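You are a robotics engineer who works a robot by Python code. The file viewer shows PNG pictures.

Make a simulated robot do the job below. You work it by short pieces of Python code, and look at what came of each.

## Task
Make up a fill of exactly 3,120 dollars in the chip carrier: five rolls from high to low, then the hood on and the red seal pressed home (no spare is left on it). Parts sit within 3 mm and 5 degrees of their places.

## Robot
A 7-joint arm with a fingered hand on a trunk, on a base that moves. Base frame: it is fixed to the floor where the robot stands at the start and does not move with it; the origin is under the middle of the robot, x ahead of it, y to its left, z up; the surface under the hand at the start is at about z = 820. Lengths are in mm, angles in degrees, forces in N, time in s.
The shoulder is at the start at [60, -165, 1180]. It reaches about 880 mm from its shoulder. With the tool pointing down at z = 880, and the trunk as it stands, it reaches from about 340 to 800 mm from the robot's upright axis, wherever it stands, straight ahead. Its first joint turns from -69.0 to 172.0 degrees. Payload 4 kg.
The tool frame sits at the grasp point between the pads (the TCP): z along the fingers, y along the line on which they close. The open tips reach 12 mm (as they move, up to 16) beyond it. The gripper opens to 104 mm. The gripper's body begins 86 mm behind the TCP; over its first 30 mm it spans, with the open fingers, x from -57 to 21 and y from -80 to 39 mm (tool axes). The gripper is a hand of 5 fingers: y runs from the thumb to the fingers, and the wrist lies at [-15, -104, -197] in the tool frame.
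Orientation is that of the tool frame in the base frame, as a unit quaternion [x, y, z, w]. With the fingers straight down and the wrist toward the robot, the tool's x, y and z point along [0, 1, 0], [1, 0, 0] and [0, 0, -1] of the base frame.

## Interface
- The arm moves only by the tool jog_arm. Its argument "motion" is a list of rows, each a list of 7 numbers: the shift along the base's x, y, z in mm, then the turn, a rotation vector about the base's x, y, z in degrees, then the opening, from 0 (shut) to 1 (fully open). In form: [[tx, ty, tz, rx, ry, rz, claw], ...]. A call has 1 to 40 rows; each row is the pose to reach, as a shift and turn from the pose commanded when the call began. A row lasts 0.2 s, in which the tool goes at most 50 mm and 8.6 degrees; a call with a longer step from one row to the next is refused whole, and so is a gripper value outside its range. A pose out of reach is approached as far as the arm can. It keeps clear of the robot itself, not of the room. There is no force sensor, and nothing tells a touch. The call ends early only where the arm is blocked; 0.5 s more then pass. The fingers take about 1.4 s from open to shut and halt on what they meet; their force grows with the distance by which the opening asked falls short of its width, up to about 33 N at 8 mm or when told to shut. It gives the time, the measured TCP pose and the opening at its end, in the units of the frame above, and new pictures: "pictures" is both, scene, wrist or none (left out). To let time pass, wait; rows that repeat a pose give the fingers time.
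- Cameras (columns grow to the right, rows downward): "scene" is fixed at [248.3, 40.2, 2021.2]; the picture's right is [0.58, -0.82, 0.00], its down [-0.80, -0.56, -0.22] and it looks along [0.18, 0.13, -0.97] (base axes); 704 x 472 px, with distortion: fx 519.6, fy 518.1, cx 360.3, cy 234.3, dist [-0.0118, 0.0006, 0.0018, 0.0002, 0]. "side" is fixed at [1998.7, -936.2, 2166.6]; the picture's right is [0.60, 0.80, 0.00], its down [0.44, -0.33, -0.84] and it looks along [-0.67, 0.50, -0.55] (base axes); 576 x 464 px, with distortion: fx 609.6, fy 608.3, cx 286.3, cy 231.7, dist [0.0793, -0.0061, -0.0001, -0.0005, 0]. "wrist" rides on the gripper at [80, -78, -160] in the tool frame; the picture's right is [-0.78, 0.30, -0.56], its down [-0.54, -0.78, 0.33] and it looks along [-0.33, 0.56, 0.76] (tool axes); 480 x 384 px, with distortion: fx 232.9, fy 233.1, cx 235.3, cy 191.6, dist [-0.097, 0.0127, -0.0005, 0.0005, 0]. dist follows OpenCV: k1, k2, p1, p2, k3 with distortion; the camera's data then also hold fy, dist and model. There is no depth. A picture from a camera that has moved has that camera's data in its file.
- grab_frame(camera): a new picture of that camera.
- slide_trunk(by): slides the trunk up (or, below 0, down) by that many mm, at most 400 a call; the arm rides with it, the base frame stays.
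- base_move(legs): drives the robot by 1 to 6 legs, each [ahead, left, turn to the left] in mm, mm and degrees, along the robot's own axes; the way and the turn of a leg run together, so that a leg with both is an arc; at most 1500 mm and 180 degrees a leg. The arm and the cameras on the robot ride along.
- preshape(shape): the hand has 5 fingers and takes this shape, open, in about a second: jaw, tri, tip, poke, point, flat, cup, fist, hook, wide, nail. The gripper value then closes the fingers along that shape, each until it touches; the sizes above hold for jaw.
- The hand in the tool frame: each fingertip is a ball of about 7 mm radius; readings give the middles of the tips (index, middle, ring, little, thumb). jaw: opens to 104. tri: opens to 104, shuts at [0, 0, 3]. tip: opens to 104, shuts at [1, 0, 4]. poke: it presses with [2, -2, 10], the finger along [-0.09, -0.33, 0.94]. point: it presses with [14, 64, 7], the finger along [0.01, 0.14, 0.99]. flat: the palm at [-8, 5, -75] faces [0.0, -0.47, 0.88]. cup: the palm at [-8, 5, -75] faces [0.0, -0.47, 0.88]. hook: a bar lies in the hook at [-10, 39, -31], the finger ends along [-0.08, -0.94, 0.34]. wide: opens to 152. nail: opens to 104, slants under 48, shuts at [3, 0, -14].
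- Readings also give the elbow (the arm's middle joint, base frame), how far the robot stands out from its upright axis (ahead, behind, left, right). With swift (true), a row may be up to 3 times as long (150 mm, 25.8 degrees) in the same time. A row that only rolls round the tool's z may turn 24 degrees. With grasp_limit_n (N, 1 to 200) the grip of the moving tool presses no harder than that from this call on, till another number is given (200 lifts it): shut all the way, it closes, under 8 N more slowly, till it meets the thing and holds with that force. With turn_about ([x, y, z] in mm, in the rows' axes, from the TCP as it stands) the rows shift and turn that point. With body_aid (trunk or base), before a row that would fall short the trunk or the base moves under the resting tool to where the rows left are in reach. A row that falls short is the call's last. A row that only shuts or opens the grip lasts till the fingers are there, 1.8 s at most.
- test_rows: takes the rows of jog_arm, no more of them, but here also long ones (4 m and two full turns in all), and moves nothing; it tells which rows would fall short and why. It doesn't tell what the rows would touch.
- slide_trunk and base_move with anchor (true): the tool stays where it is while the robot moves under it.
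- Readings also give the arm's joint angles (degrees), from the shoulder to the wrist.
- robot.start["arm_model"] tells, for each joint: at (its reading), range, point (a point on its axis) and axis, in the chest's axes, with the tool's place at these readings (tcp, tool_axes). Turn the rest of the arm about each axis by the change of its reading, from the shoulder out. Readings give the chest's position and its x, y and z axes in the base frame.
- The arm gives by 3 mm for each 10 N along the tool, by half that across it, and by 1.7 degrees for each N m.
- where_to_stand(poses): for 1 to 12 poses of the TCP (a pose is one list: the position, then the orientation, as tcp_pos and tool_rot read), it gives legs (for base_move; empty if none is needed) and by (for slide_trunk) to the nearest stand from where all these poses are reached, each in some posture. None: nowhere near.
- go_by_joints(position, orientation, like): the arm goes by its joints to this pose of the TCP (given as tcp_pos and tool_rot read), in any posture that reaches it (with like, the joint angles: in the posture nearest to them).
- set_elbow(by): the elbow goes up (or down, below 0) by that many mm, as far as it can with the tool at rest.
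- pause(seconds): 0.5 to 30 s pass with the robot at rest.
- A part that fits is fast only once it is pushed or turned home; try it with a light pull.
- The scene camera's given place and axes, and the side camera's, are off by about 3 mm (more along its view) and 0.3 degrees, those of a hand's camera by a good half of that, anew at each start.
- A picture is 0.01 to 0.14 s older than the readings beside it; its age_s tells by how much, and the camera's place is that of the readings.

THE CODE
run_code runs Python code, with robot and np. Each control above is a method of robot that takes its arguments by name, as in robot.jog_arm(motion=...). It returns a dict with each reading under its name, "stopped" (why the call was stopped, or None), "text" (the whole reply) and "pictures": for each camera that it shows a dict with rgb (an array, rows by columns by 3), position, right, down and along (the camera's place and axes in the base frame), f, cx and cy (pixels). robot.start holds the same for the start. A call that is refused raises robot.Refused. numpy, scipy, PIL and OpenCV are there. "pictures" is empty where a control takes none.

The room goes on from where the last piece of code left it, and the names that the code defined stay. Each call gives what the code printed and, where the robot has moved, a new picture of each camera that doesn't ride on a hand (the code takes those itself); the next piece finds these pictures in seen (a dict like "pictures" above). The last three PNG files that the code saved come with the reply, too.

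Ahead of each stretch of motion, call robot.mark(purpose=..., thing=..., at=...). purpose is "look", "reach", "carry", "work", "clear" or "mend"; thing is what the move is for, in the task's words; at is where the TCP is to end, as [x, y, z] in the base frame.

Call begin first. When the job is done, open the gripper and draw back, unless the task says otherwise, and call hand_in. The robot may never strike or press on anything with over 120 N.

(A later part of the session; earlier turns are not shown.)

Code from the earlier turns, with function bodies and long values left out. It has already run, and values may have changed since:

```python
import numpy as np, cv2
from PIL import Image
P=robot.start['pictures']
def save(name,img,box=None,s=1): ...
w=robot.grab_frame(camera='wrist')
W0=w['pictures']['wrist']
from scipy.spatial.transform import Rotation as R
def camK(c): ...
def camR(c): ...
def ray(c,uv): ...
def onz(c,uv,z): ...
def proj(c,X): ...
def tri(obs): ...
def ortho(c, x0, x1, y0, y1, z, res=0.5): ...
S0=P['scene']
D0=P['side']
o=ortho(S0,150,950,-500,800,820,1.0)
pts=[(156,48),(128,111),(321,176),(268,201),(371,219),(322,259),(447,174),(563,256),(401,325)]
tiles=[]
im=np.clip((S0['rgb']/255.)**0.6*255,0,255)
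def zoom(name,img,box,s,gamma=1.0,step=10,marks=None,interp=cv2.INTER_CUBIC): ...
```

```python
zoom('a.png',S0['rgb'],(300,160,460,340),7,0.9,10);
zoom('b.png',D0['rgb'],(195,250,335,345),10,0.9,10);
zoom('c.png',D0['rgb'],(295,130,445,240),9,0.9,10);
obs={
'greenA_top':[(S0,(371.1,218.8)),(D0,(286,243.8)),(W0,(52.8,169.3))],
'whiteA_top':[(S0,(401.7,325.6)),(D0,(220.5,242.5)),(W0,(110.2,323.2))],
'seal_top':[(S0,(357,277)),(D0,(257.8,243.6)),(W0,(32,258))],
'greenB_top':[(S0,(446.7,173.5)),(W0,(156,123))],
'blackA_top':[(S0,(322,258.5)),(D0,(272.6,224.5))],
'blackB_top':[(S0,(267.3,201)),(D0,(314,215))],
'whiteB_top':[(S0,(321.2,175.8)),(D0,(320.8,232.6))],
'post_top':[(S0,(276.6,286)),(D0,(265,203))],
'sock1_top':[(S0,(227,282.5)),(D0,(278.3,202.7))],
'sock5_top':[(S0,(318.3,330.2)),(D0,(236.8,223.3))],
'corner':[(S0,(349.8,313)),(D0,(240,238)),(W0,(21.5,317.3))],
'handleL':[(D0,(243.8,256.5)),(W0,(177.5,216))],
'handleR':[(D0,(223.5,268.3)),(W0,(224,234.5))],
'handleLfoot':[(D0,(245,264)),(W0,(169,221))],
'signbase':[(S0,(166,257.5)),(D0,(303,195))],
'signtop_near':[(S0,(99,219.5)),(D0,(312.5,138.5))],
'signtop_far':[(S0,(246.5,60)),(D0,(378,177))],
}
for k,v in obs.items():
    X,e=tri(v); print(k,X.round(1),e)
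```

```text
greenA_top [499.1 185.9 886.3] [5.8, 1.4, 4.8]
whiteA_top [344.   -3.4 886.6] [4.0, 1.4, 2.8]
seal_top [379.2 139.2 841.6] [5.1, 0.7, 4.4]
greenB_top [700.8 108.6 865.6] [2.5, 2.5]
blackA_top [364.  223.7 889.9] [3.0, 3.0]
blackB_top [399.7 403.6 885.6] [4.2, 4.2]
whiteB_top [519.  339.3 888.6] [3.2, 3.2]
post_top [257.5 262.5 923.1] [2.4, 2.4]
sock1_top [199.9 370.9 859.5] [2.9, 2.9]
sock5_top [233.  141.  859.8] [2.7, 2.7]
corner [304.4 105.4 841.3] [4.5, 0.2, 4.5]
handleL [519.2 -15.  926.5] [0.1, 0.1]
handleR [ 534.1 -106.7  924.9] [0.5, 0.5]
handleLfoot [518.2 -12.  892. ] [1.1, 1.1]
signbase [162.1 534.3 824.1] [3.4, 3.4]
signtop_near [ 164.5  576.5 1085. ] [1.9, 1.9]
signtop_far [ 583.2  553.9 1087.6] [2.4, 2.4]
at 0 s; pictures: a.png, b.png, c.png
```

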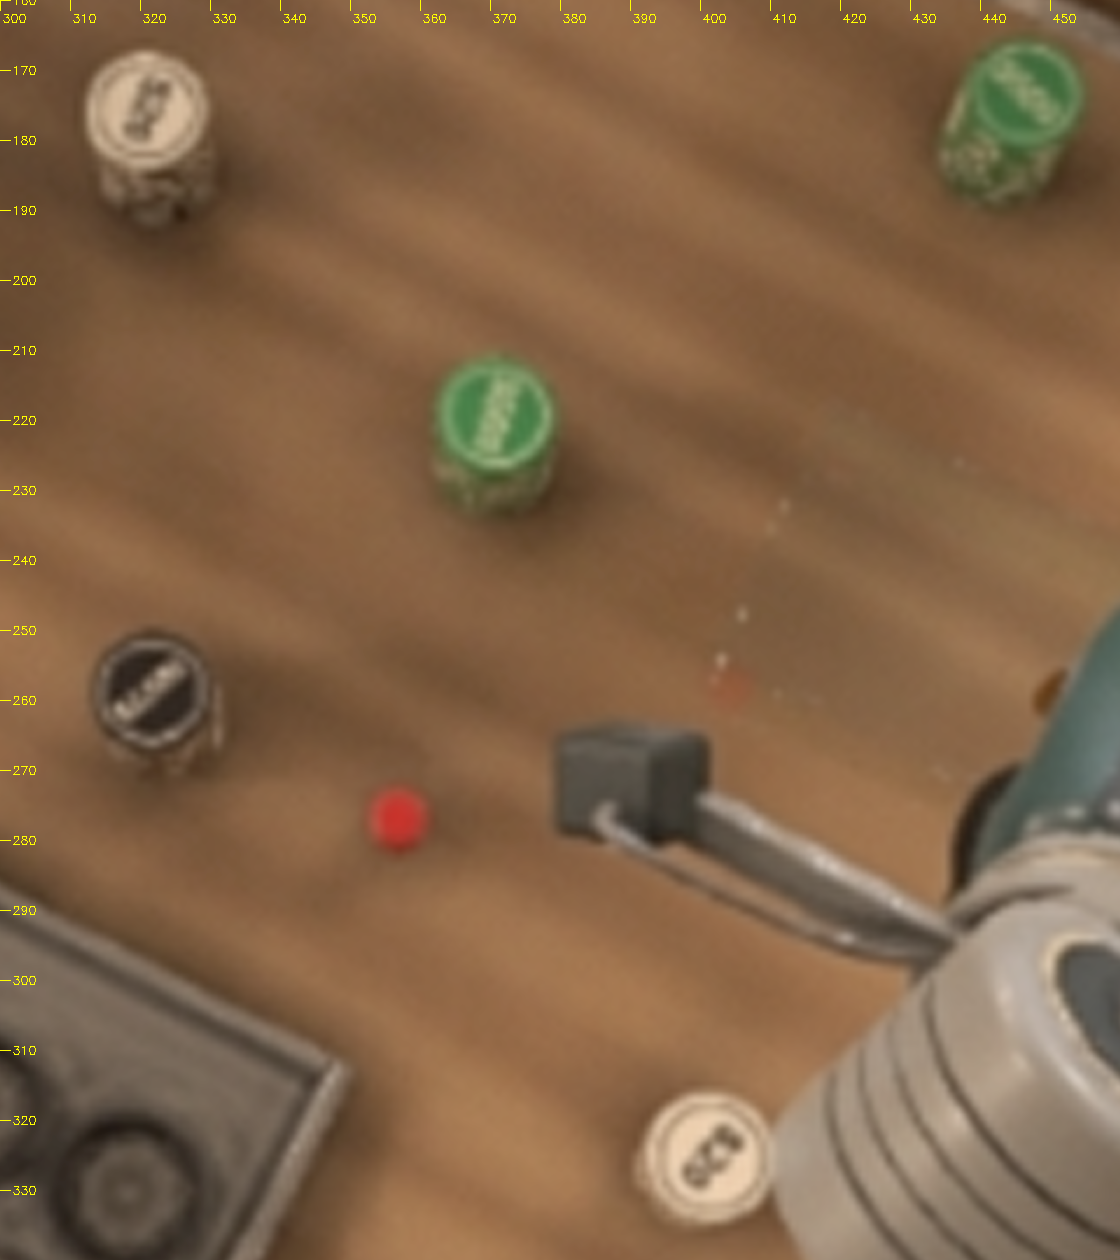

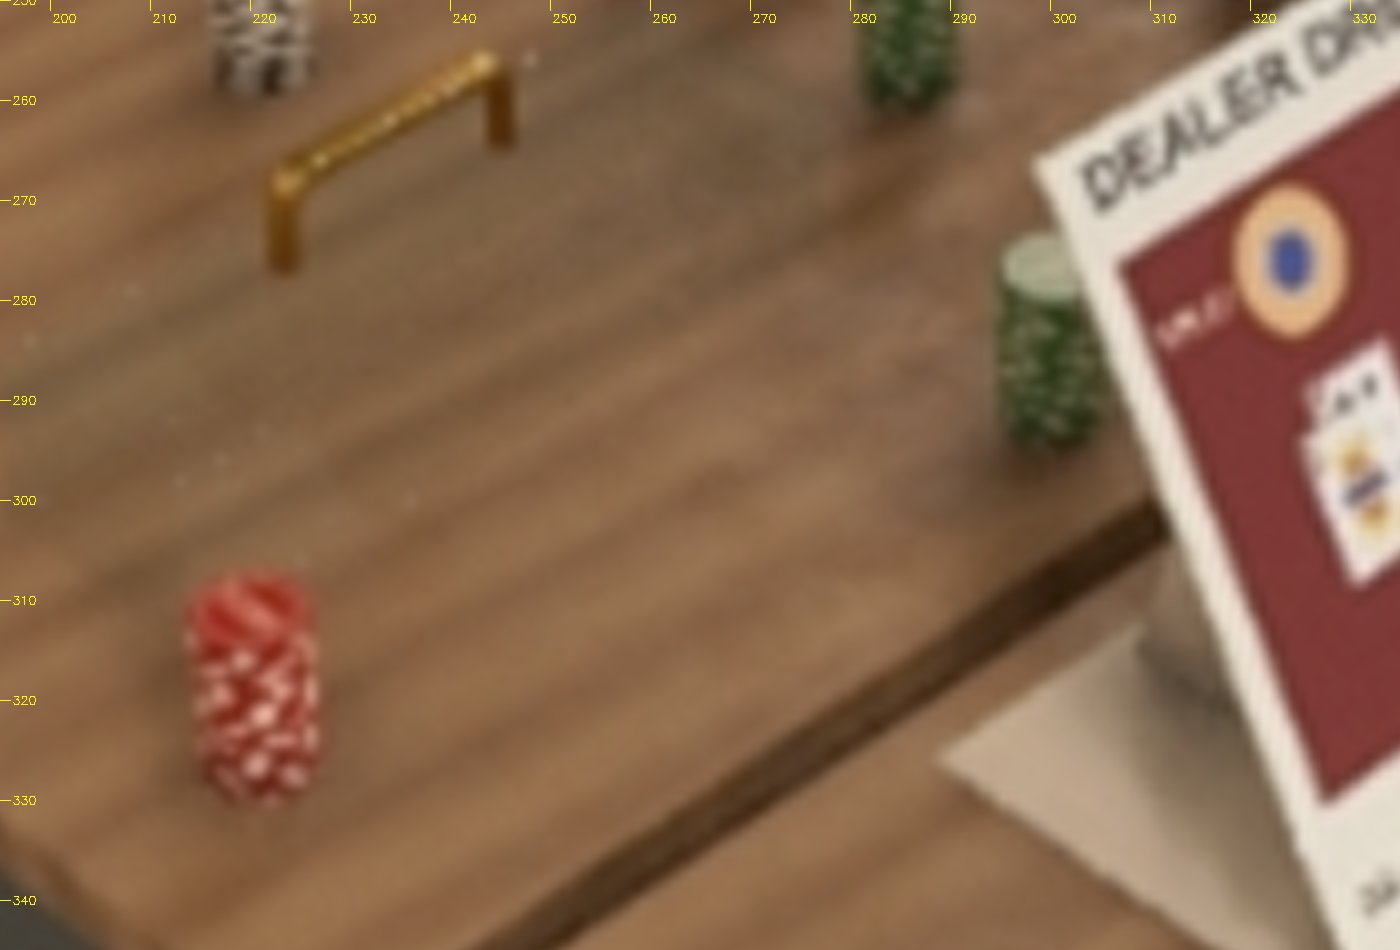

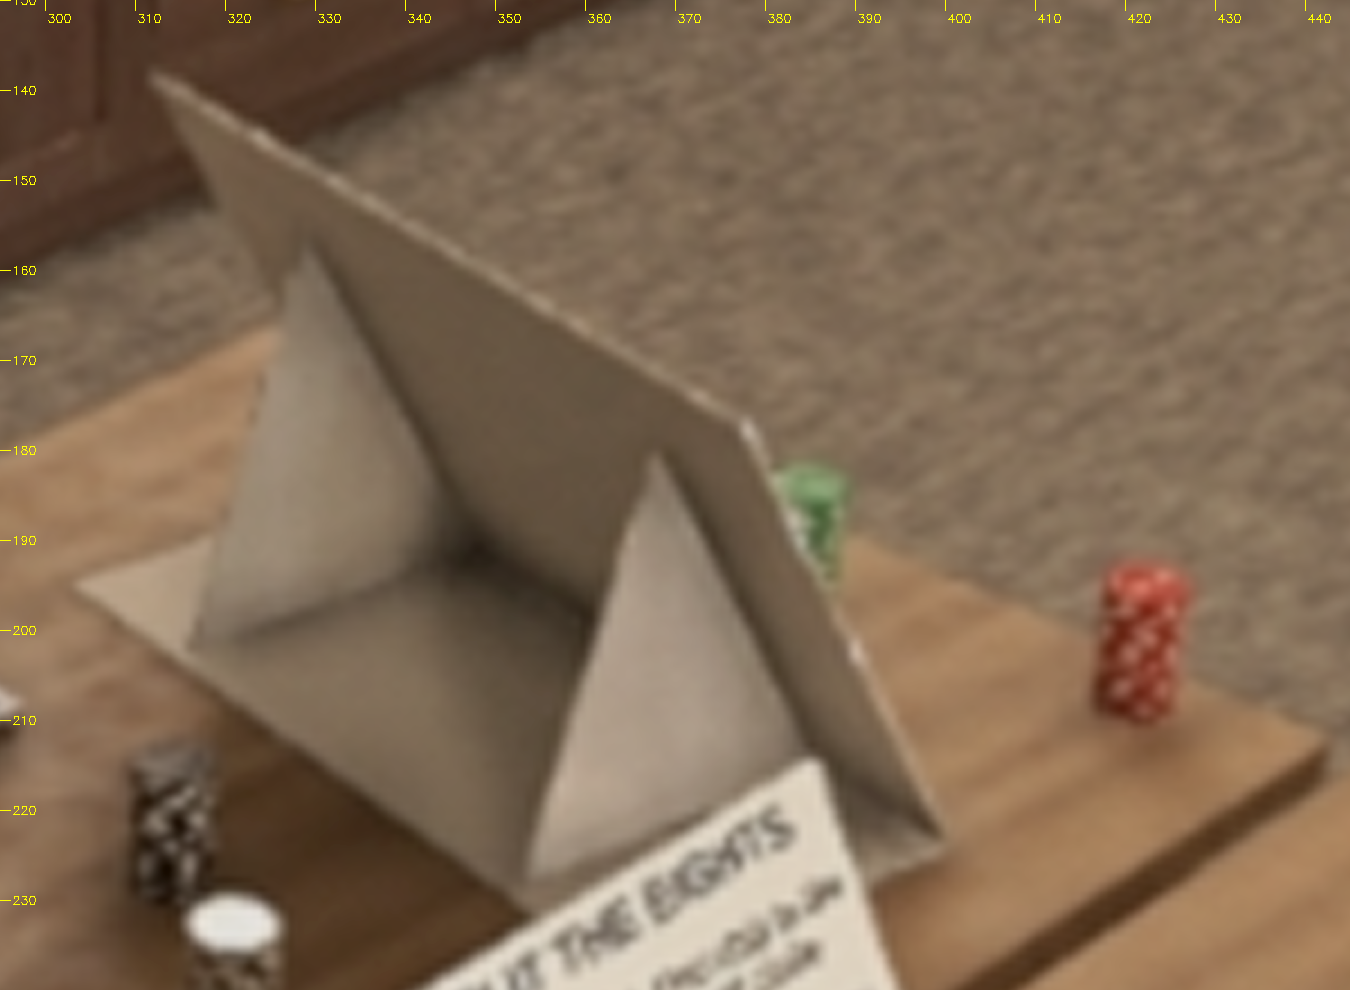

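```python
AM=robot.start['arm_model']
q0=np.array(AM['at']); PT=np.array(AM['point'],float); AX=np.array(AM['axis'],float); AX/=np.linalg.norm(AX,axis=1)[:,None]
RNG=np.array(AM['range'],float); TC0=np.array(AM['tcp'],float); TA0=np.array(AM['tool_axes'],float).T
u,s,vt=np.linalg.svd(TA0); TA0=u@vt
def fk(q,allp=False):
    Rm=np.eye(3); t=np.zeros(3); pts=[]
    for i in range(7):
        pts.append(Rm@PT[i]+t)
        Ri=R.from_rotvec(AX[i]*np.radians(q[i]-q0[i])).as_matrix()
        t=Rm@(PT[i]-Ri@PT[i])+t; Rm=Rm@Ri
    if allp: return Rm@TC0+t,Rm@TA0,np.array(pts)
    return Rm@TC0+t,Rm@TA0
RD=np.array([[0,1,0],[1,0,0],[0,0,-1.]]).T
def Rz(a): return R.from_euler('z',a,degrees=True).as_matrix()
def down(yaw): return Rz(yaw)@RD
def quat(M): return R.from_matrix(M).as_quat().tolist()
from scipy.optimize import least_squares
def ik(p,M,base,qi=None,chz=1179.4):
    Rb=Rz(base[2]); c=np.array([base[0],base[1],chz])+Rb@np.array([4.8,-0.4,0])
    pl=Rb.T@(np.array(p,float)-c); Ml=Rb.T@M
    qi=np.clip(q0 if qi is None else qi,RNG[:,0]+1,RNG[:,1]-1)
    mid=RNG.mean(1); half=(RNG[:,1]-RNG[:,0])/2
    def f(q):
        a,b=fk(q); return np.r_[a-pl,R.from_matrix(b@Ml.T).as_rotvec()*300,0.5*((q-mid)/half)**3]
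    r=least_squares(f,qi,bounds=(RNG[:,0],RNG[:,1]))
    e=f(r.x); return r.x,np.linalg.norm(e[:6])
T={'blackA':([364,224,875],8),'greenA':([499,186,875],8),'greenB':([690,112,875],0),'red':([660,-205,875],-15),'white':([344,-3,875],8),
's1':([200,371,885],8),'s1up':([200,371,990],8),'s3':([216,256,885],8),'s5':([233,141,885],8),'s5up':([233,141,990],8),'hood':([527,-60,935],8),'hoodup':([225,258,1060],8),'seal':([379,139,835],8),'post':([257,262,940],8)}
for base in [(-100,150,0),(-120,250,0),(-150,250,0),(-80,300,-15),(-120,400,-10)]:
    print(base)
    for k,(p,y) in T.items():
        q,e=ik(p,down(y),base); print('  ',k,q.round(0),round(e,1))
print(robot.where_to_stand(poses=[list(p)+quat(down(y)) for k,(p,y) in list(T.items())[:12]])['text'])
zoom('a.png',S0['rgb'],(95,55,255,225),7,1.5,20);
```

```text
(-100, 150, 0)
   blackA [ 77.  22. -97. 117.  37. -84.  92.] 0.0
   greenA [ 71.  24. -83.  94.  39. -73.  66.] 0.0
   greenB [ 75.   6. -71.  34.  48. -55.  33.] 0.0
   red [ 68.  34. -56.  43.  49. -55.  22.] 0.0
   white [ 51.  65. -70. 133.  36. -70.  63.] 0.0
   s1 [  86.  -14. -106.  114.   49.  -99.  123.] 0.0
   s1up [114. -15. -99. 117.  73. -87. 126.] 0.0
   s3 [  90.    4. -111.  133.   45.  -96.  126.] 0.0
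   s5 [ 122.    2. -143.  144.   37.  -64.  150.] 9.5
   s5up [ 167.  -15. -146.  144.   44.  -18.  164.] 26.2
   hood [ 69.  54. -70.  96.  58. -63.  36.] 0.0
   hoodup [125.   9. -96. 133.  82. -82. 118.] 0.0
   seal [ 60.  37. -84. 119.  27. -80.  76.] 0.0
   post [ 101.    7. -107.  130.   56.  -88.  120.] 0.0
(-120, 250, 0)
   blackA [ 69.  40. -87. 122.  35. -79.  77.] 0.0
   greenA [ 66.  36. -76.  96.  42. -68.  54.] 0.0
   greenB [ 75.  10. -63.  26.  53. -51.  17.] 0.0
   red [ 76.  26. -34.   7.  45. -45.  -9.] 18.1
   white [ 36.  78. -52. 125.  47. -55.  46.] 0.0
   s1 [  90.    2. -111.  130.   46.  -95.  125.] 0.0
   s1up [ 115.    2. -103.  133.   69.  -85.  126.] 0.0
   s3 [  81.   29. -108.  144.   32.  -96.  110.] 0.0
   s5 [ 116.   42. -147.  144.   27.  -60.  115.] 25.4
   s5up [ 145.   41. -147.  144.   64.  -48.   96.] 42.1
   hood [ 66.  58. -63.  84.  67. -59.  17.] 0.0
   hoodup [122.  31. -98. 144.  77. -83. 107.] 0.0
   seal [ 51.  52. -72. 120.  31. -70.  62.] 0.0
   post [  95.   30. -105.  140.   47.  -88.  107.] 0.0
(-150, 250, 0)
   blackA [ 69.  39. -85. 116.  36. -77.  73.] 0.0
   greenA [ 67.  33. -74.  88.  44. -66.  49.] 0.0
   greenB [ 77.   1. -26.   7.  24. -45.   4.] 18.1
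   red [ 76.  24. -26.   7.  36. -43.  -8.] 41.5
   white [ 42.  73. -56. 119.  49. -56.  43.] 0.0
   s1 [  89.    6. -109.  127.   44.  -93.  119.] 0.0
   s1up [ 112.    6. -103.  130.   67.  -84.  120.] 0.0
   s3 [  79.   32. -104.  140.   33.  -92.  102.] 0.0
   s5 [  81.   61. -106.  144.   30.  -75.   87.] 0.9
   s5up [ 144.   43. -147.  144.   59.  -49.   98.] 17.7
   hood [ 68.  53. -62.  76.  67. -59.  13.] 0.0
   hoodup [118.  33. -98. 140.  75. -83. 101.] 0.0
   seal [ 53.  49. -72. 114.  34. -68.  59.] 0.0
   post [  93.   32. -102.  136.   47.  -86.  100.] 0.0
(-80, 300, -15)
   blackA [ 68.  33. -88. 123.  35. -77.  70.] 0.0
   greenA [ 67.  27. -78.  96.  43. -66.  48.] 0.0
   greenB [ 77.  -4. -70.  19.  61. -48.   9.] 0.0
   red [ 77.  13. -22.   7.  33. -44. -14.] 36.1
   white [ 46.  67. -60. 121.  52. -56.  33.] 0.0
   s1 [  86.   -4. -110.  136.   41.  -98.  120.] 0.0
   s1up [115.  -4. -98. 139.  67. -84. 125.] 0.0
   s3 [ 125.   -9. -141.  144.   32.  -59.  152.] 15.4
   s5 [ 116.   38. -147.  144.   23.  -53.  109.] 22.6
   s5up [ 146.   36. -147.  144.   62.  -37.   90.] 39.3
   hood [ 70.  45. -65.  79.  69. -60.   8.] 0.0
   hoodup [ 166.   10. -128.  144.   87.  -30.  106.] 13.4
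   seal [ 52.  44. -74. 119.  33. -68.  52.] 0.0
   post [  94.   25. -104.  143.   45.  -85.  101.] 0.0
(-120, 400, -10)
   blackA [ 59.  52. -74. 119.  41. -67.  52.] 0.0
   greenA [ 63.  39. -69.  88.  51. -60.  31.] 0.0
   greenB [ 77.   2. -20.   7.  28. -45. -13.] 28.1
   red [ 76.  24. -30.   7.  47. -39. -21.] 98.7
   white [ 38.  74. -47. 105.  69. -49.  11.] 0.0
   s1 [ 108.   13. -130.  144.   35.  -74.  129.] 3.8
   s1up [ 163.  -11. -140.  144.   46.  -23.  155.] 20.5
   s3 [ 116.   39. -147.  144.   24.  -55.  111.] 16.6
   s5 [ 31.  80. -51. 139.  42. -56.  49.] 0.0
   s5up [ 60.  84. -57. 143.  66. -66.  44.] 0.0
   hood [ 69.  45. -55.  54.  76. -61. -16.] 0.0
   hoodup [ 162.   38. -147.  144.   83.  -38.   79.] 14.3
   seal [ 46.  57. -62. 110.  45. -57.  36.] 0.0
   post [ 76.  56. -86. 143.  45. -78.  72.] 0.0
legs: [[0.0, 0.0, 30.0]]
by: 100.0
at 0 s; pictures: scene, side, a.png
```

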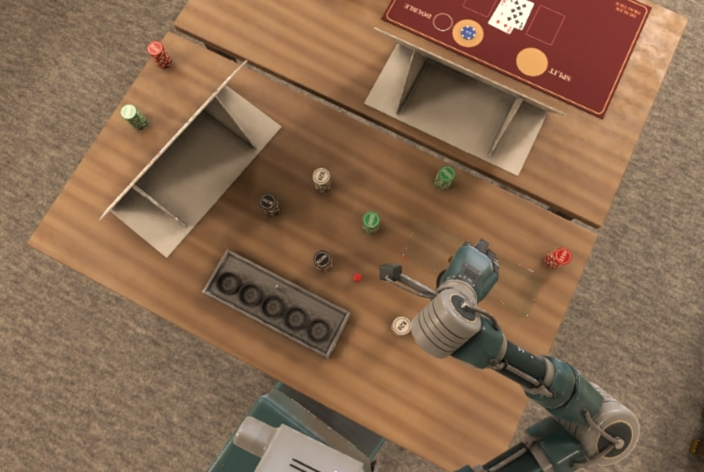

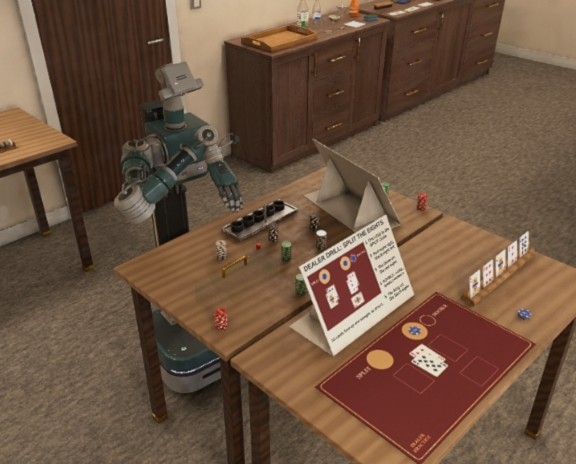

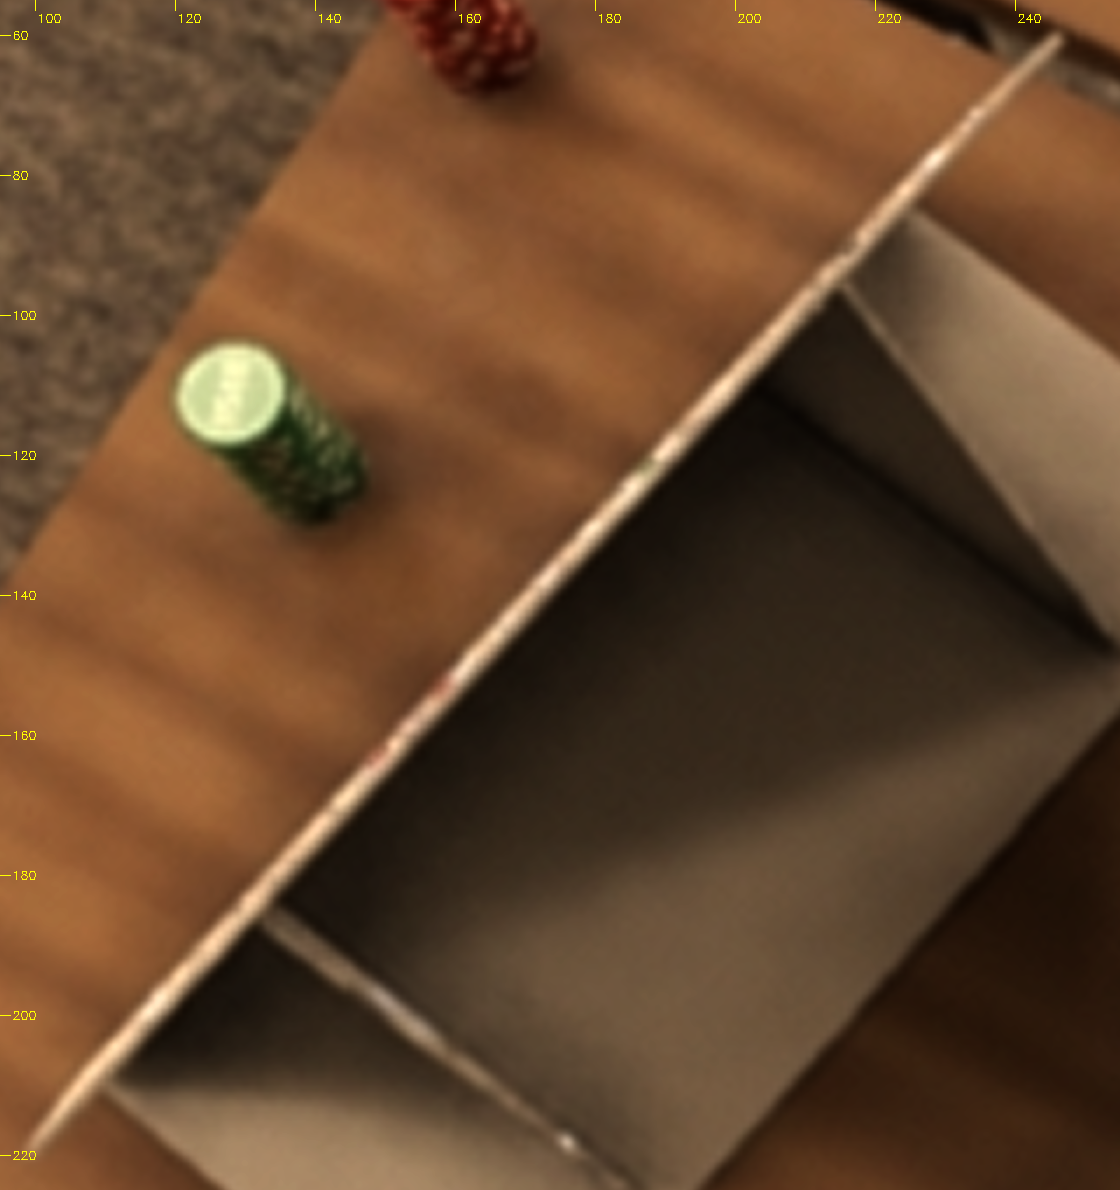

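```python
for uv in [(28,242),(170,31),(597,234),(513,449)]: print('table',onz(S0,uv,820).round(0))
print('sign bottom', onz(S0,(110,210),822).round(0), onz(S0,(225,86),822).round(0))
print('left green',onz(S0,(128,111),887).round(0),'left red',onz(S0,(156,48),887).round(0),'red',onz(S0,(563,256),887).round(0),'greenB',onz(S0,(446.7,173.5),887).round(0))
def state(r): 
    return np.array(r['tcp_pos'],float), R.from_quat(r['tool_rot']).as_matrix()
p0,M0=state(robot.start)
CAMP=M0.T@(W0['position']-p0); CAMR=camR(W0)@M0
print(CAMP,CAMR)
def wcam(p,M):
    c=dict(W0); c['position']=np.array(p,float)+M@CAMP; Rr=CAMR@M.T; c['right'],c['down'],c['along']=Rr; return c
SG=np.array([[583,554,1087],[164,576,1085],[172,722,822],[591,700,822.]])
tiles=[]
for p,yaw in [((260,780,1060),-90),((230,760,1060),-70),((200,760,1060),-50),((230,730,1100),-70),((200,720,1120),-60),((250,720,1130),-80)]:
    c=wcam(p,down(yaw)); im=np.ascontiguousarray(W0['rgb']).copy()
    for i in range(4):
        L=np.linspace(SG[i],SG[(i+1)%4],20); cv2.polylines(im,[proj(c,L).round().astype(np.int32)],False,(0,255,255),2)
    tiles.append(im)
    for base in [(-130,520,15),(-150,560,10),(-130,450,25)]:
        q,e=ik(p,down(yaw),base,chz=1280); print(p,yaw,base,q.round(0),round(e,1))
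Image.fromarray(np.vstack([np.hstack(tiles[:3]),np.hstack(tiles[3:])])).save('a.png')
```

```text
table [  3. 833. 820.]
table [633. 922. 820.]
table [ 797. -261.  820.]
table [ 272. -348.  820.]
sign bottom [175. 724. 822.] [591. 702. 822.]
left green [388. 815. 887.] left red [555. 870. 887.] red [ 679. -207.  887.] greenB [692. 110. 887.]
[  80.32784958  -75.92784958 -160.97930997] [[-0.77558319  0.29541408 -0.55785414]
 [-0.53501534 -0.7766354   0.33255983]
 [-0.33500641  0.55638834  0.76039642]]
(260, 780, 1060) -90 (-130, 520, 15) [ 116.  -23. -129.   67.  134.  -97.  172.] 13.3
(260, 780, 1060) -90 (-150, 560, 10) [ 116.  -23. -127.   70.  131.  -97.  172.] 2.5
(260, 780, 1060) -90 (-130, 450, 25) [ 110.  -23. -133.   53.  135. -103.  172.] 7.6
(230, 760, 1060) -70 (-130, 520, 15) [ 117.  -19. -120.   84.  119.  -95.  172.] 0.0
(230, 760, 1060) -70 (-150, 560, 10) [ 113.  -16. -116.   87.  112.  -98.  172.] 0.0
(230, 760, 1060) -70 (-130, 450, 25) [ 110.  -17. -120.   72.  117. -102.  172.] 0.0
(200, 760, 1060) -50 (-130, 520, 15) [ 114.  -17. -112.   95.  105.  -97.  167.] 0.0
(200, 760, 1060) -50 (-150, 560, 10) [ 115.  -15. -112.   99.  102.  -96.  165.] 0.0
(200, 760, 1060) -50 (-130, 450, 25) [ 111.  -16. -114.   84.  106. -100.  165.] 0.0
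(230, 730, 1100) -70 (-130, 520, 15) [ 123.  -13. -117.   91.  121.  -96.  172.] 0.0
(230, 730, 1100) -70 (-150, 560, 10) [ 123.  -11. -117.   94.  118.  -95.  169.] 0.0
(230, 730, 1100) -70 (-130, 450, 25) [ 119.  -13. -120.   81.  123. -100.  172.] 0.0
(200, 720, 1120) -60 (-130, 520, 15) [ 128.  -12. -114.  100.  121.  -94.  169.] 0.0
(200, 720, 1120) -60 (-150, 560, 10) [ 129.  -10. -114.  103.  117.  -93.  166.] 0.0
(200, 720, 1120) -60 (-130, 450, 25) [ 124.  -12. -117.   90.  122.  -98.  169.] 0.0
(250, 720, 1130) -80 (-130, 520, 15) [ 127.  -12. -121.   87.  130.  -97.  172.] 0.0
(250, 720, 1130) -80 (-150, 560, 10) [ 126.  -10. -119.   89.  125.  -98.  170.] 0.0
(250, 720, 1130) -80 (-130, 450, 25) [ 124.  -12. -126.   77.  132. -100.  172.] 0.0
at 0 s; pictures: a.png
```

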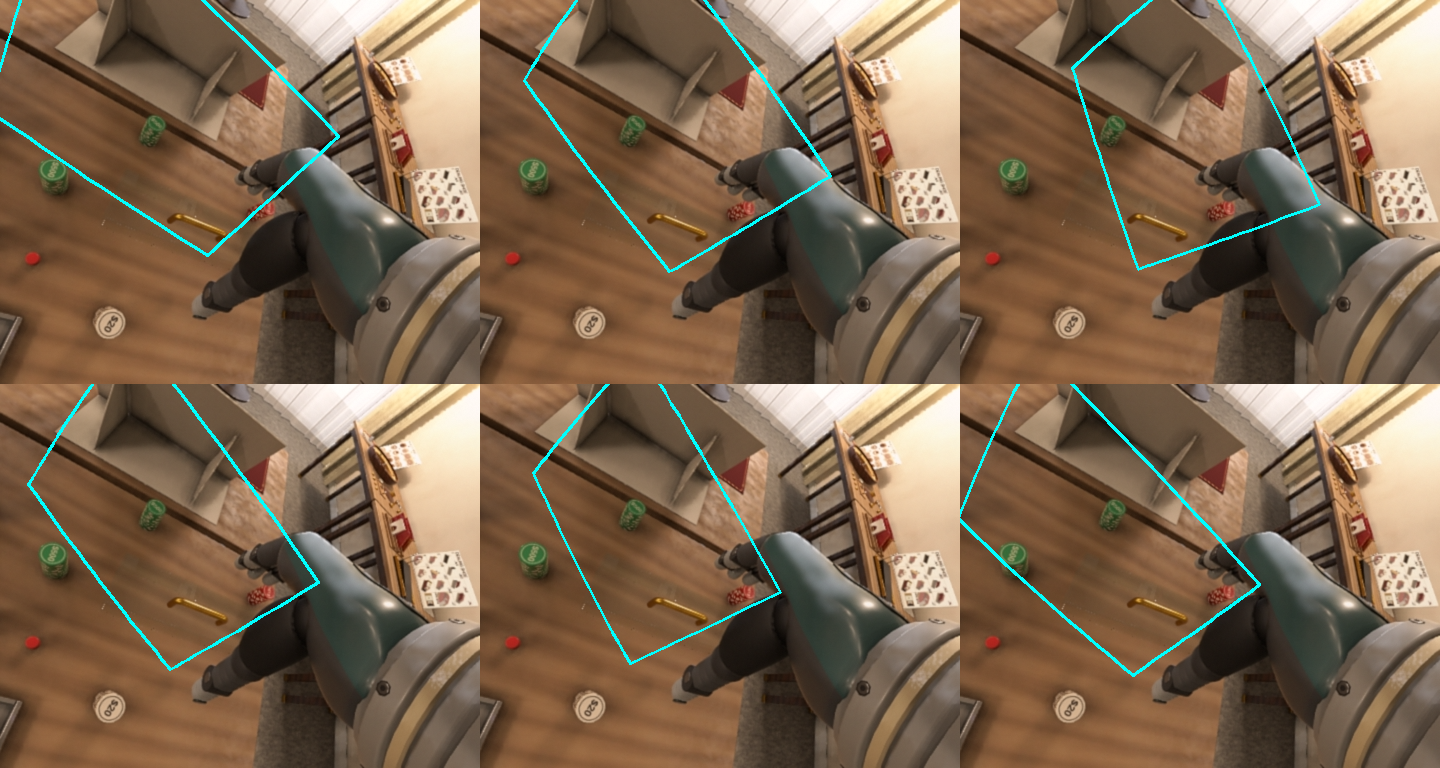

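```python
T['red']=([679,-207,875],-15); T['greenB']=([692,110,875],0)
res=[]
import itertools
keys=['greenB','red','s1','s1up','s5','s5up','hoodup','white']
for bx,by,bh,cz in itertools.product([-140,-90,-40],[50,150,250],[0,15,30],[1180,1260,1340]):
    worst=1e9; wk=None
    for k in keys:
        p,y=T[k]; q,e=ik(p,down(y),(bx,by,bh),chz=cz)
        m=np.minimum(q-RNG[:,0],RNG[:,1]-q); m[3]=min((q[3]-12)*0.7,(144-q[3])*2); mm=m.min()-e
        if mm<worst: worst=mm; wk=(k,int(m.argmin()))
        if worst<0: break
    res.append((round(worst,1),bx,by,bh,cz,wk))
res.sort(reverse=True)
for r in res[:15]: print(r)
zoom('a.png',D0['rgb'],(100,200,300,440),5,0.7,20);
zoom('b.png',S0['rgb'],(190,360,430,471),5,0.7,20);
```

```text
(np.float64(4.6), -40, 50, 15, 1340, ('s1up', 1))
(np.float64(1.6), -90, 50, 15, 1260, ('s5up', 3))
(np.float64(1.2), -90, 50, 30, 1340, ('s5up', 3))
(np.float64(-0.0), -40, 250, 30, 1260, ('s1', 5))
(np.float64(-0.0), -40, 250, 0, 1260, ('s1', 5))
(np.float64(-0.0), -40, 150, 0, 1260, ('s1', 5))
(np.float64(-0.0), -40, 50, 30, 1260, ('s5', 5))
(np.float64(-0.0), -40, 50, 15, 1260, ('s5', 5))
(np.float64(-2.0), -140, 50, 30, 1180, ('s5', 3))
(np.float64(-2.6), -40, 50, 0, 1260, ('s1', 1))
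(np.float64(-3.5), -140, 50, 15, 1180, ('greenB', 3))
(np.float64(-3.7), -90, 50, 15, 1340, ('greenB', 3))
(np.float64(-4.5), -90, 150, 15, 1260, ('s5', 3))
(np.float64(-5.2), -40, 250, 15, 1180, ('s1up', 3))
(np.float64(-5.5), -90, 50, 15, 1180, ('s5up', 3))
at 0 s; pictures: a.png, b.png
```

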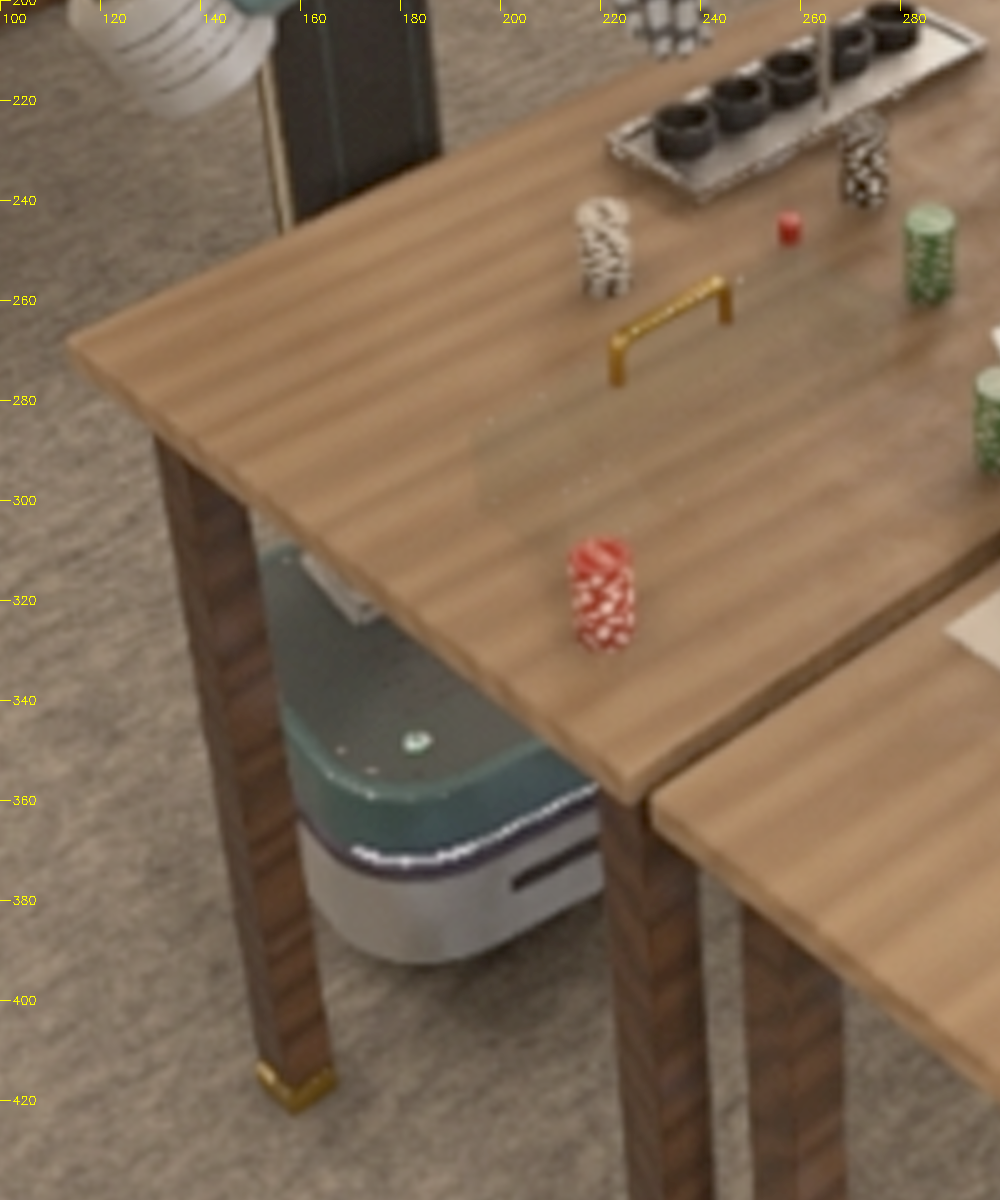

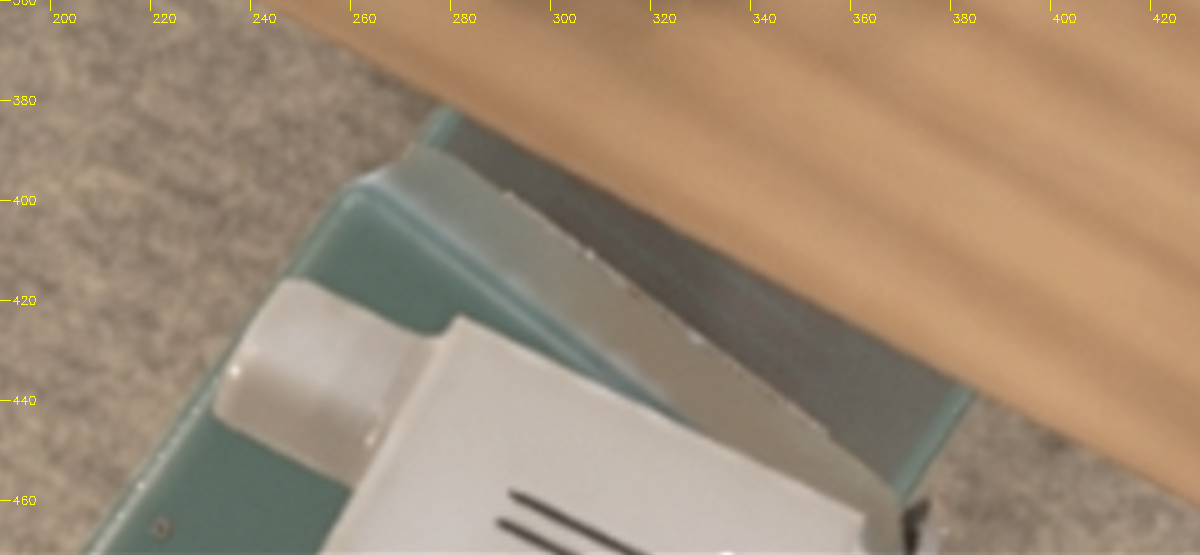

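```python
def ikm(p,M,base,chz,qi=None):
    Rb=Rz(base[2]); c=np.array([base[0],base[1],chz])+Rb@np.array([4.8,-0.4,0])
    pl=Rb.T@(np.array(p,float)-c); Ml=Rb.T@M
    qi=np.array([80,20,-85,110,45,-75,90.]) if qi is None else qi
    def f(q):
        a,b=fk(q); m=np.minimum(q-RNG[:,0],RNG[:,1]-q)
        return np.r_[a-pl,R.from_matrix(b@Ml.T).as_rotvec()*300,2*np.exp(-m/10),0.002*(q-qi)]
    r=least_squares(f,qi,bounds=(RNG[:,0],RNG[:,1]),max_nfev=40)
    e=f(r.x); return r.x,np.linalg.norm(e[:6])
T2={'greenB':([692,110,872],15),'red':([679,-207,872],-10),'s1':([200,371,885],25),'s1up':([200,371,960],25),'s5':([233,141,885],25),'s5up':([233,141,960],25),'hoodup':([222,258,1050],8),'hoodon':([222,258,935],8),'post':([257,262,930],8),'white':([344,-3,872],8)}
import time
for b in [(-90,50,15,1240),(-90,50,25,1240),(-110,60,20,1200),(-110,80,20,1240),(-70,50,20,1280),(-100,20,25,1220),(-100,100,15,1240),(-170,200,8,1240)]:
    out=[]
    for k,(p,y) in T2.items():
        q,e=ikm(p,down(y),b[:3],b[3]); m=np.minimum(q-RNG[:,0],RNG[:,1]-q); out.append(f"{k}:j{m.argmin()+1}={m.min():.0f}"+(f"!{e:.0f}" if e>0.5 else ''))
    print(b,' '.join(out))
```

```text
(-90, 50, 15, 1240) greenB:j4=41 red:j4=56 s1:j2=15 s1up:j2=14 s5:j4=5 s5up:j4=0!7 hoodup:j4=19 hoodon:j2=21 post:j6=24 white:j4=10
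(-90, 50, 25, 1240) greenB:j4=54 red:j3=59 s1:j2=22 s1up:j2=21 s5:j4=1 s5up:j4=0!32 hoodup:j4=13 hoodon:j4=17 post:j4=20 white:j4=5
(-110, 60, 20, 1200) greenB:j4=45 red:j4=55 s1:j2=21 s1up:j2=21 s5:j4=0!2 s5up:j4=0!25 hoodup:j4=16 hoodon:j4=17 post:j4=21 white:j4=6
(-110, 80, 20, 1240) greenB:j4=42 red:j4=49 s1:j2=23 s1up:j2=23 s5:j4=2 s5up:j4=0!27 hoodup:j4=12 hoodon:j4=15 post:j4=19 white:j4=10
(-70, 50, 20, 1280) greenB:j4=51 red:j3=57 s1:j2=18 s1up:j2=16 s5:j4=6 s5up:j4=0!12 hoodup:j4=15 hoodon:j6=21 post:j6=21 white:j4=10
(-100, 20, 25, 1220) greenB:j4=49 red:j3=60 s1:j2=20 s1up:j2=19 s5:j4=3 s5up:j4=0!12 hoodup:j4=20 hoodon:j4=22 post:j6=23 white:j4=6
(-100, 100, 15, 1240) greenB:j4=42 red:j4=47 s1:j2=21 s1up:j2=20 s5:j4=1 s5up:j4=0!32 hoodup:j4=10 hoodon:j4=14 post:j4=18 white:j4=10
(-170, 200, 8, 1240) greenB:j4=5!36 red:j4=5!57 s1:j4=24 s1up:j4=19 s5:j4=7 s5up:j4=1 hoodup:j4=6 hoodon:j4=10 post:j4=16 white:j4=27
at 0 s; pictures: none, as the robot has not moved
```

```python
for k in ['s1','s1up','s5','s5up']: T2[k]=(T2[k][0],8)
for b in [(-130,40,15,1200),(-130,40,15,1240),(-140,20,20,1200),(-140,0,20,1180),(-120,20,15,1240),(-120,0,20,1240),(-110,30,12,1260),(-140,40,12,1180),(-150,20,20,1180)]:
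    out=[]
    for k,(p,y) in T2.items():
        q,e=ikm(p,down(y),b[:3],b[3]); m=np.minimum(q-RNG[:,0],RNG[:,1]-q); out.append(f"{k}:j{m.argmin()+1}={m.min():.0f}"+(f"!{e:.0f}" if e>0.5 else ''))
    print(b,' '.join(out))
```

```text
(-130, 40, 15, 1200) greenB:j4=15 red:j4=44 s1:j2=11 s1up:j2=10 s5:j4=9 s5up:j4=5 hoodup:j4=24 hoodon:j6=25 post:j6=28 white:j4=13
(-130, 40, 15, 1240) greenB:j4=5!6 red:j4=38 s1:j2=12 s1up:j2=10 s5:j4=13 s5up:j4=7 hoodup:j4=23 hoodon:j6=23 post:j6=26 white:j4=16
(-140, 20, 20, 1200) greenB:j4=13 red:j4=45 s1:j2=13 s1up:j2=13 s5:j4=11 s5up:j4=7 hoodup:j4=26 hoodon:j6=24 post:j6=28 white:j4=13
(-140, 0, 20, 1180) greenB:j4=8!1 red:j4=49 s1:j2=11 s1up:j2=11 s5:j4=12 s5up:j4=9 hoodup:j2=28 hoodon:j6=26 post:j6=26 white:j4=12
(-120, 20, 15, 1240) greenB:j4=6!3 red:j4=45 s1:j2=8 s1up:j2=7 s5:j4=15 s5up:j4=9 hoodup:j2=23 hoodon:j2=22 post:j6=24 white:j4=16
(-120, 0, 20, 1240) greenB:j4=19 red:j4=51 s1:j2=10 s1up:j2=9 s5:j4=15 s5up:j4=9 hoodup:j2=24 hoodon:j6=23 post:j6=24 white:j4=14
(-110, 30, 12, 1260) greenB:j4=6!4 red:j4=43 s1:j2=7 s1up:j2=5 s5:j4=16 s5up:j4=9 hoodup:j2=20 hoodon:j2=20 post:j2=23 white:j4=17
(-140, 40, 12, 1180) greenB:j4=5!10 red:j4=37 s1:j2=9 s1up:j2=9 s5:j4=11 s5up:j4=7 hoodup:j2=27 hoodon:j2=24 post:j2=27 white:j4=14
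(-150, 20, 20, 1180) greenB:j4=6!4 red:j4=42 s1:j2=14 s1up:j2=14 s5:j4=10 s5up:j4=7 hoodup:j4=27 hoodon:j6=26 post:j6=27 white:j4=13
at 0 s; pictures: none, as the robot has not moved
```

```python
def rows_from(pc,Mc,wps):
    rows=[]
    for p,M,c in wps:
        rows.append(list(np.array(p,float)-pc)+list(np.degrees(R.from_matrix(M@Mc.T).as_rotvec()))+[c])
    return [[float(x) for x in r] for r in rows]
def test_at(base,dz,wps):
    Rb=Rz(base[2]); w=[(Rb.T@(np.array(p,float)-[base[0],base[1],dz]),Rb.T@down(y),0.8) for p,y in wps]
    return robot.test_rows(motion=rows_from(p0,M0,w))['text']
print(test_at((-170,450,20),45,[((240,690,1165),-20),((220,760,1080),-60)]))
print(test_at((-170,450,20),45,[((240,690,1165),-20),((230,760,1070),-72)]))
job=[((364,224,960),8),((364,224,872),8),((364,224,960),8),((200,371,960),8),((200,371,885),8),((200,371,960),8),((499,186,960),8),((499,186,872),8),((208,313,960),8),((208,313,885),8),((208,313,960),8),
((692,110,960),15),((692,110,872),15),((692,110,960),15),((216,256,960),8),((216,256,885),8),((216,256,960),8),((679,-207,1020),-10),((679,-207,872),-10),((679,-207,1020),-10),((225,198,960),8),((225,198,885),8),((225,198,960),8),((344,-3,960),8),((344,-3,872),8),((344,-3,960),8),((233,141,960),8),((233,141,885),8),((233,141,960),8),((527,-60,1000),8),((527,-60,935),8),((527,-60,1050),8),((222,258,1050),8),((222,258,935),8),((222,258,1000),8),((379,139,840),8),((257,262,1000),8),((257,262,930),8)]
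for b,dz in [((-125,25,20),45),((-130,60,20),45),((-150,80,15),30)]:
    print(b,test_at(b,dz,job))
```

```text
every row is in reach
fingertips at the last pose, as now bent (base frame): [[488.0, 103.0, 1033.0], [471.0, 99.0, 1032.0], [455.0, 96.0, 1036.0], [439.0, 96.0, 1056.0], [462.0, 218.0, 1034.0]]
every row is in reach
fingertips at the last pose, as now bent (base frame): [[485.0, 98.0, 1023.0], [468.0, 97.0, 1022.0], [451.0, 98.0, 1026.0], [436.0, 101.0, 1046.0], [483.0, 215.0, 1024.0]]
Traceback (most recent call last):
  File "code10", line 15, in <module>
    print(b,test_at(b,dz,job))
            ~~~~~~~^^^^^^^^^^
  File "code10", line 9, in test_at
    return robot.test_rows(motion=rows_from(p0,M0,w))['text']
           ~~~~~~~~~~~~~~~^^^^^^^^^^^^^^^^^^^^^^^^^^^
Refused: row 21 goes too far
at 0 s; pictures: scene, side
```

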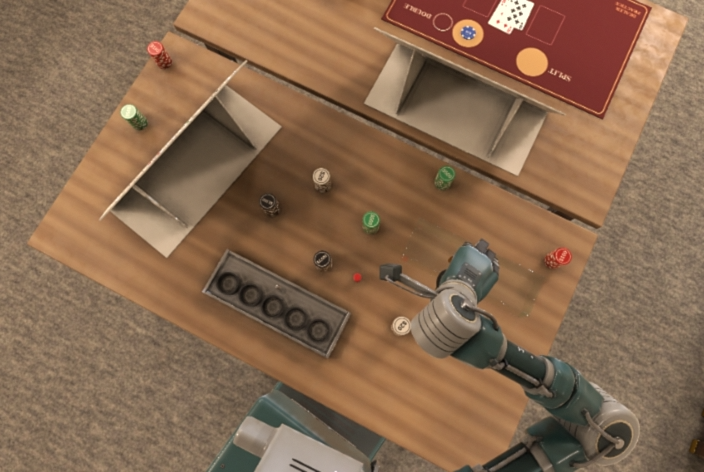

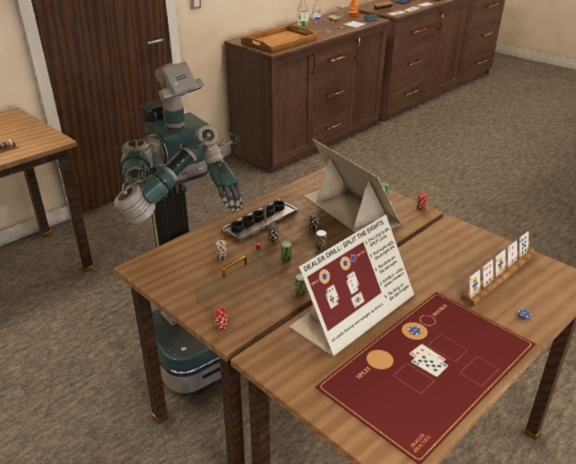

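```python
for b,dz in [((-125,25,20),45),((-130,60,20),45),((-150,80,15),30),((-170,150,15),20)]:
    print(b,test_at(b,dz,job[:17]).split('fingertips')[0]); print(test_at(b,dz,job[17:]).split('fingertips')[0])
```

```text
(-125, 25, 20) every row is in reach

Traceback (most recent call last):
  File "code11", line 3, in <module>
    print(b,test_at(b,dz,job[:17]).split('fingertips')[0]); print(test_at(b,dz,job[17:]).split('fingertips')[0])
                                                                  ~~~~~~~^^^^^^^^^^^^^^^
  File "code10", line 9, in test_at
    return robot.test_rows(motion=rows_from(p0,M0,w))['text']
           ~~~~~~~~~~~~~~~^^^^^^^^^^^^^^^^^^^^^^^^^^^
Refused: row 21 goes too far
at 0 s; pictures: scene, side
```

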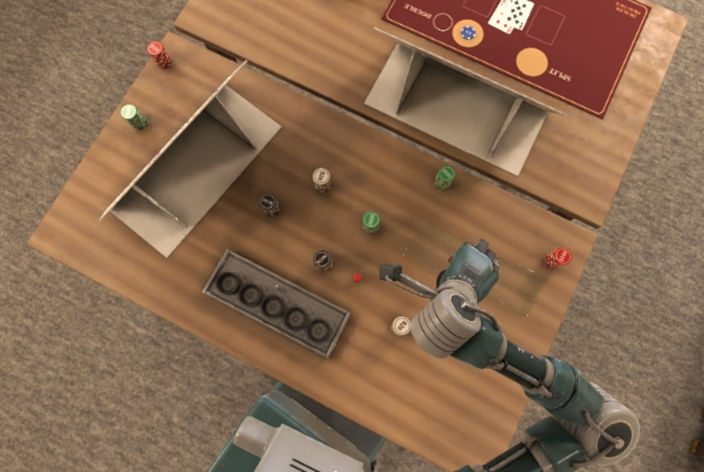

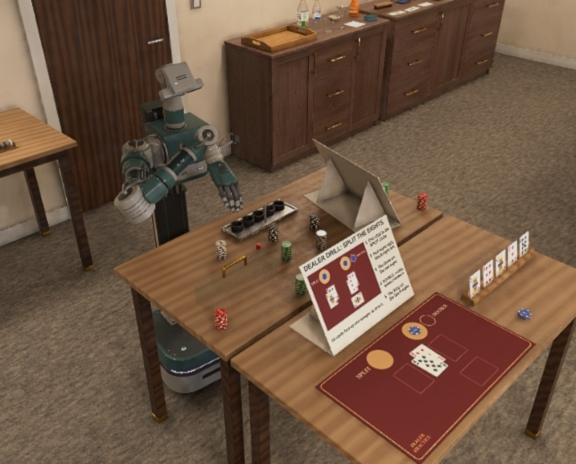

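```python
for b,dz in [((-125,25,20),45),((-130,60,20),45),((-150,80,15),30),((-170,150,15),20)]:
    print(b)
    for part in (job[:17],job[17:29],job[29:]):
        print('   ',test_at(b,dz,part).split('fingertips')[0].strip())
```

```text
(-125, 25, 20)
    every row is in reach
    every row is in reach
    every row is in reach
(-130, 60, 20)
    every row is in reach
    every row is in reach
    every row is in reach
(-150, 80, 15)
    would fall short: row 13, 14 (row 13: the arm is stretched; short by 54.0 mm and 0.0 degrees; another posture of the arm reaches the last pose; with body_aid the robot looks for a place from which the rows are in reach)
    every row is in reach
    every row is in reach
(-170, 150, 15)
    would fall short: row 12, 13, 14 (row 12: the arm is stretched; short by 8.0 mm and 0.0 degrees; another posture of the arm reaches the last pose; with body_aid the robot looks for a place from which the rows are in reach)
    would fall short: row 1, 2, 3, 10, 11, 12 (row 1: the arm is stretched; short by 16.0 mm and 1.0 degrees; the last pose is in reach with the trunk moved by 50.0 mm; with body_aid the robot looks for a place from which the rows are in reach)
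    every row is in reach
at 0 s; pictures: scene, side
```

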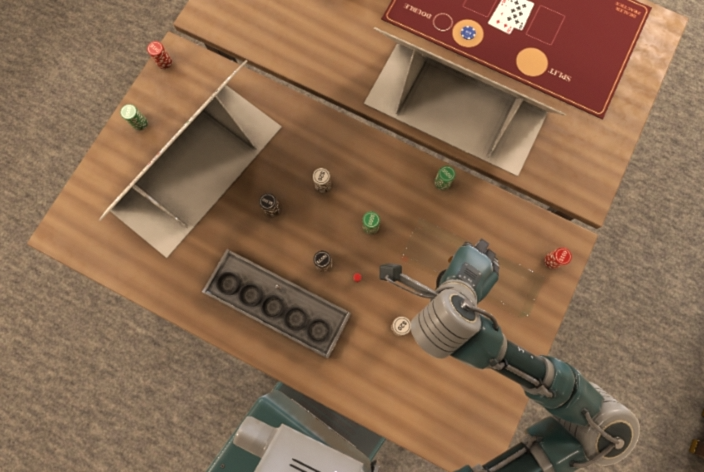

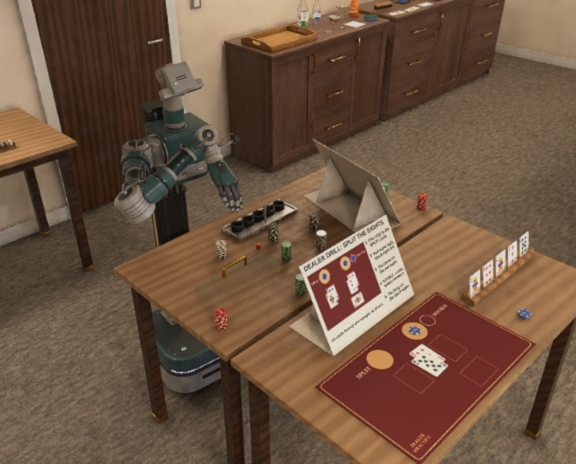

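```python
LOG=[]; PICS={}
def show(r):
    print({k:r.get(k) for k in ['stopped','time_s','tcp_pos','tool_rot','width','joint angles','elbow','robot x, y, heading','chest position']})
    LOG.append({k:v for k,v in r.items() if k!='pictures'})
def leg_to(cur,tgt):
    th=tgt[2]-cur[2]; d=Rz(-cur[2]-th/2)@np.array([tgt[0]-cur[0],tgt[1]-cur[1],0.])
    s=np.sinc(np.radians(th/2)/np.pi); return [float(d[0]/s),float(d[1]/s),float(th)]
robot.mark(purpose='look',thing='fill card (which end is high)',at=[225,760,1075])
r=robot.slide_trunk(by=45); show(r)
r=robot.base_move(legs=[leg_to((0,0,0),(-170,450,20))]); show(r)
PICS['w1']=robot.grab_frame(camera='wrist')['pictures']['wrist']
print(PICS['w1']['position'])
save('a.png',PICS['w1']['rgb'],None,2.5)
```

```text
{'stopped': None, 'time_s': 1.2, 'tcp_pos': [444.8, -20.8, 1166.3], 'tool_rot': [0.707, 0.707, 0.0, -0.001], 'width': 103.4, 'joint angles': [87.0, 29.8, -58.5, 125.9, 65.3, -115.5, 80.7], 'elbow': [363.9, -319.0, 1220.8], 'robot x, y, heading': [-2.3, -1.3, -0.1], 'chest position': [2.8, -2.2, 1226.2]}
{'stopped': None, 'time_s': 3.9, 'tcp_pos': [250.6, 586.7, 1165.5], 'tool_rot': [0.571, 0.821, -0.002, 0.0], 'width': 103.4, 'joint angles': [86.9, 30.0, -58.4, 126.0, 65.3, -115.5, 80.7], 'elbow': [282.3, 277.4, 1221.7], 'robot x, y, heading': [-169.6, 446.9, 20.2], 'chest position': [-169.7, 450.0, 1226.7]}
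[ 149.7  633.8 1325.9]
at 4 s; pictures: scene, side, a.png
```

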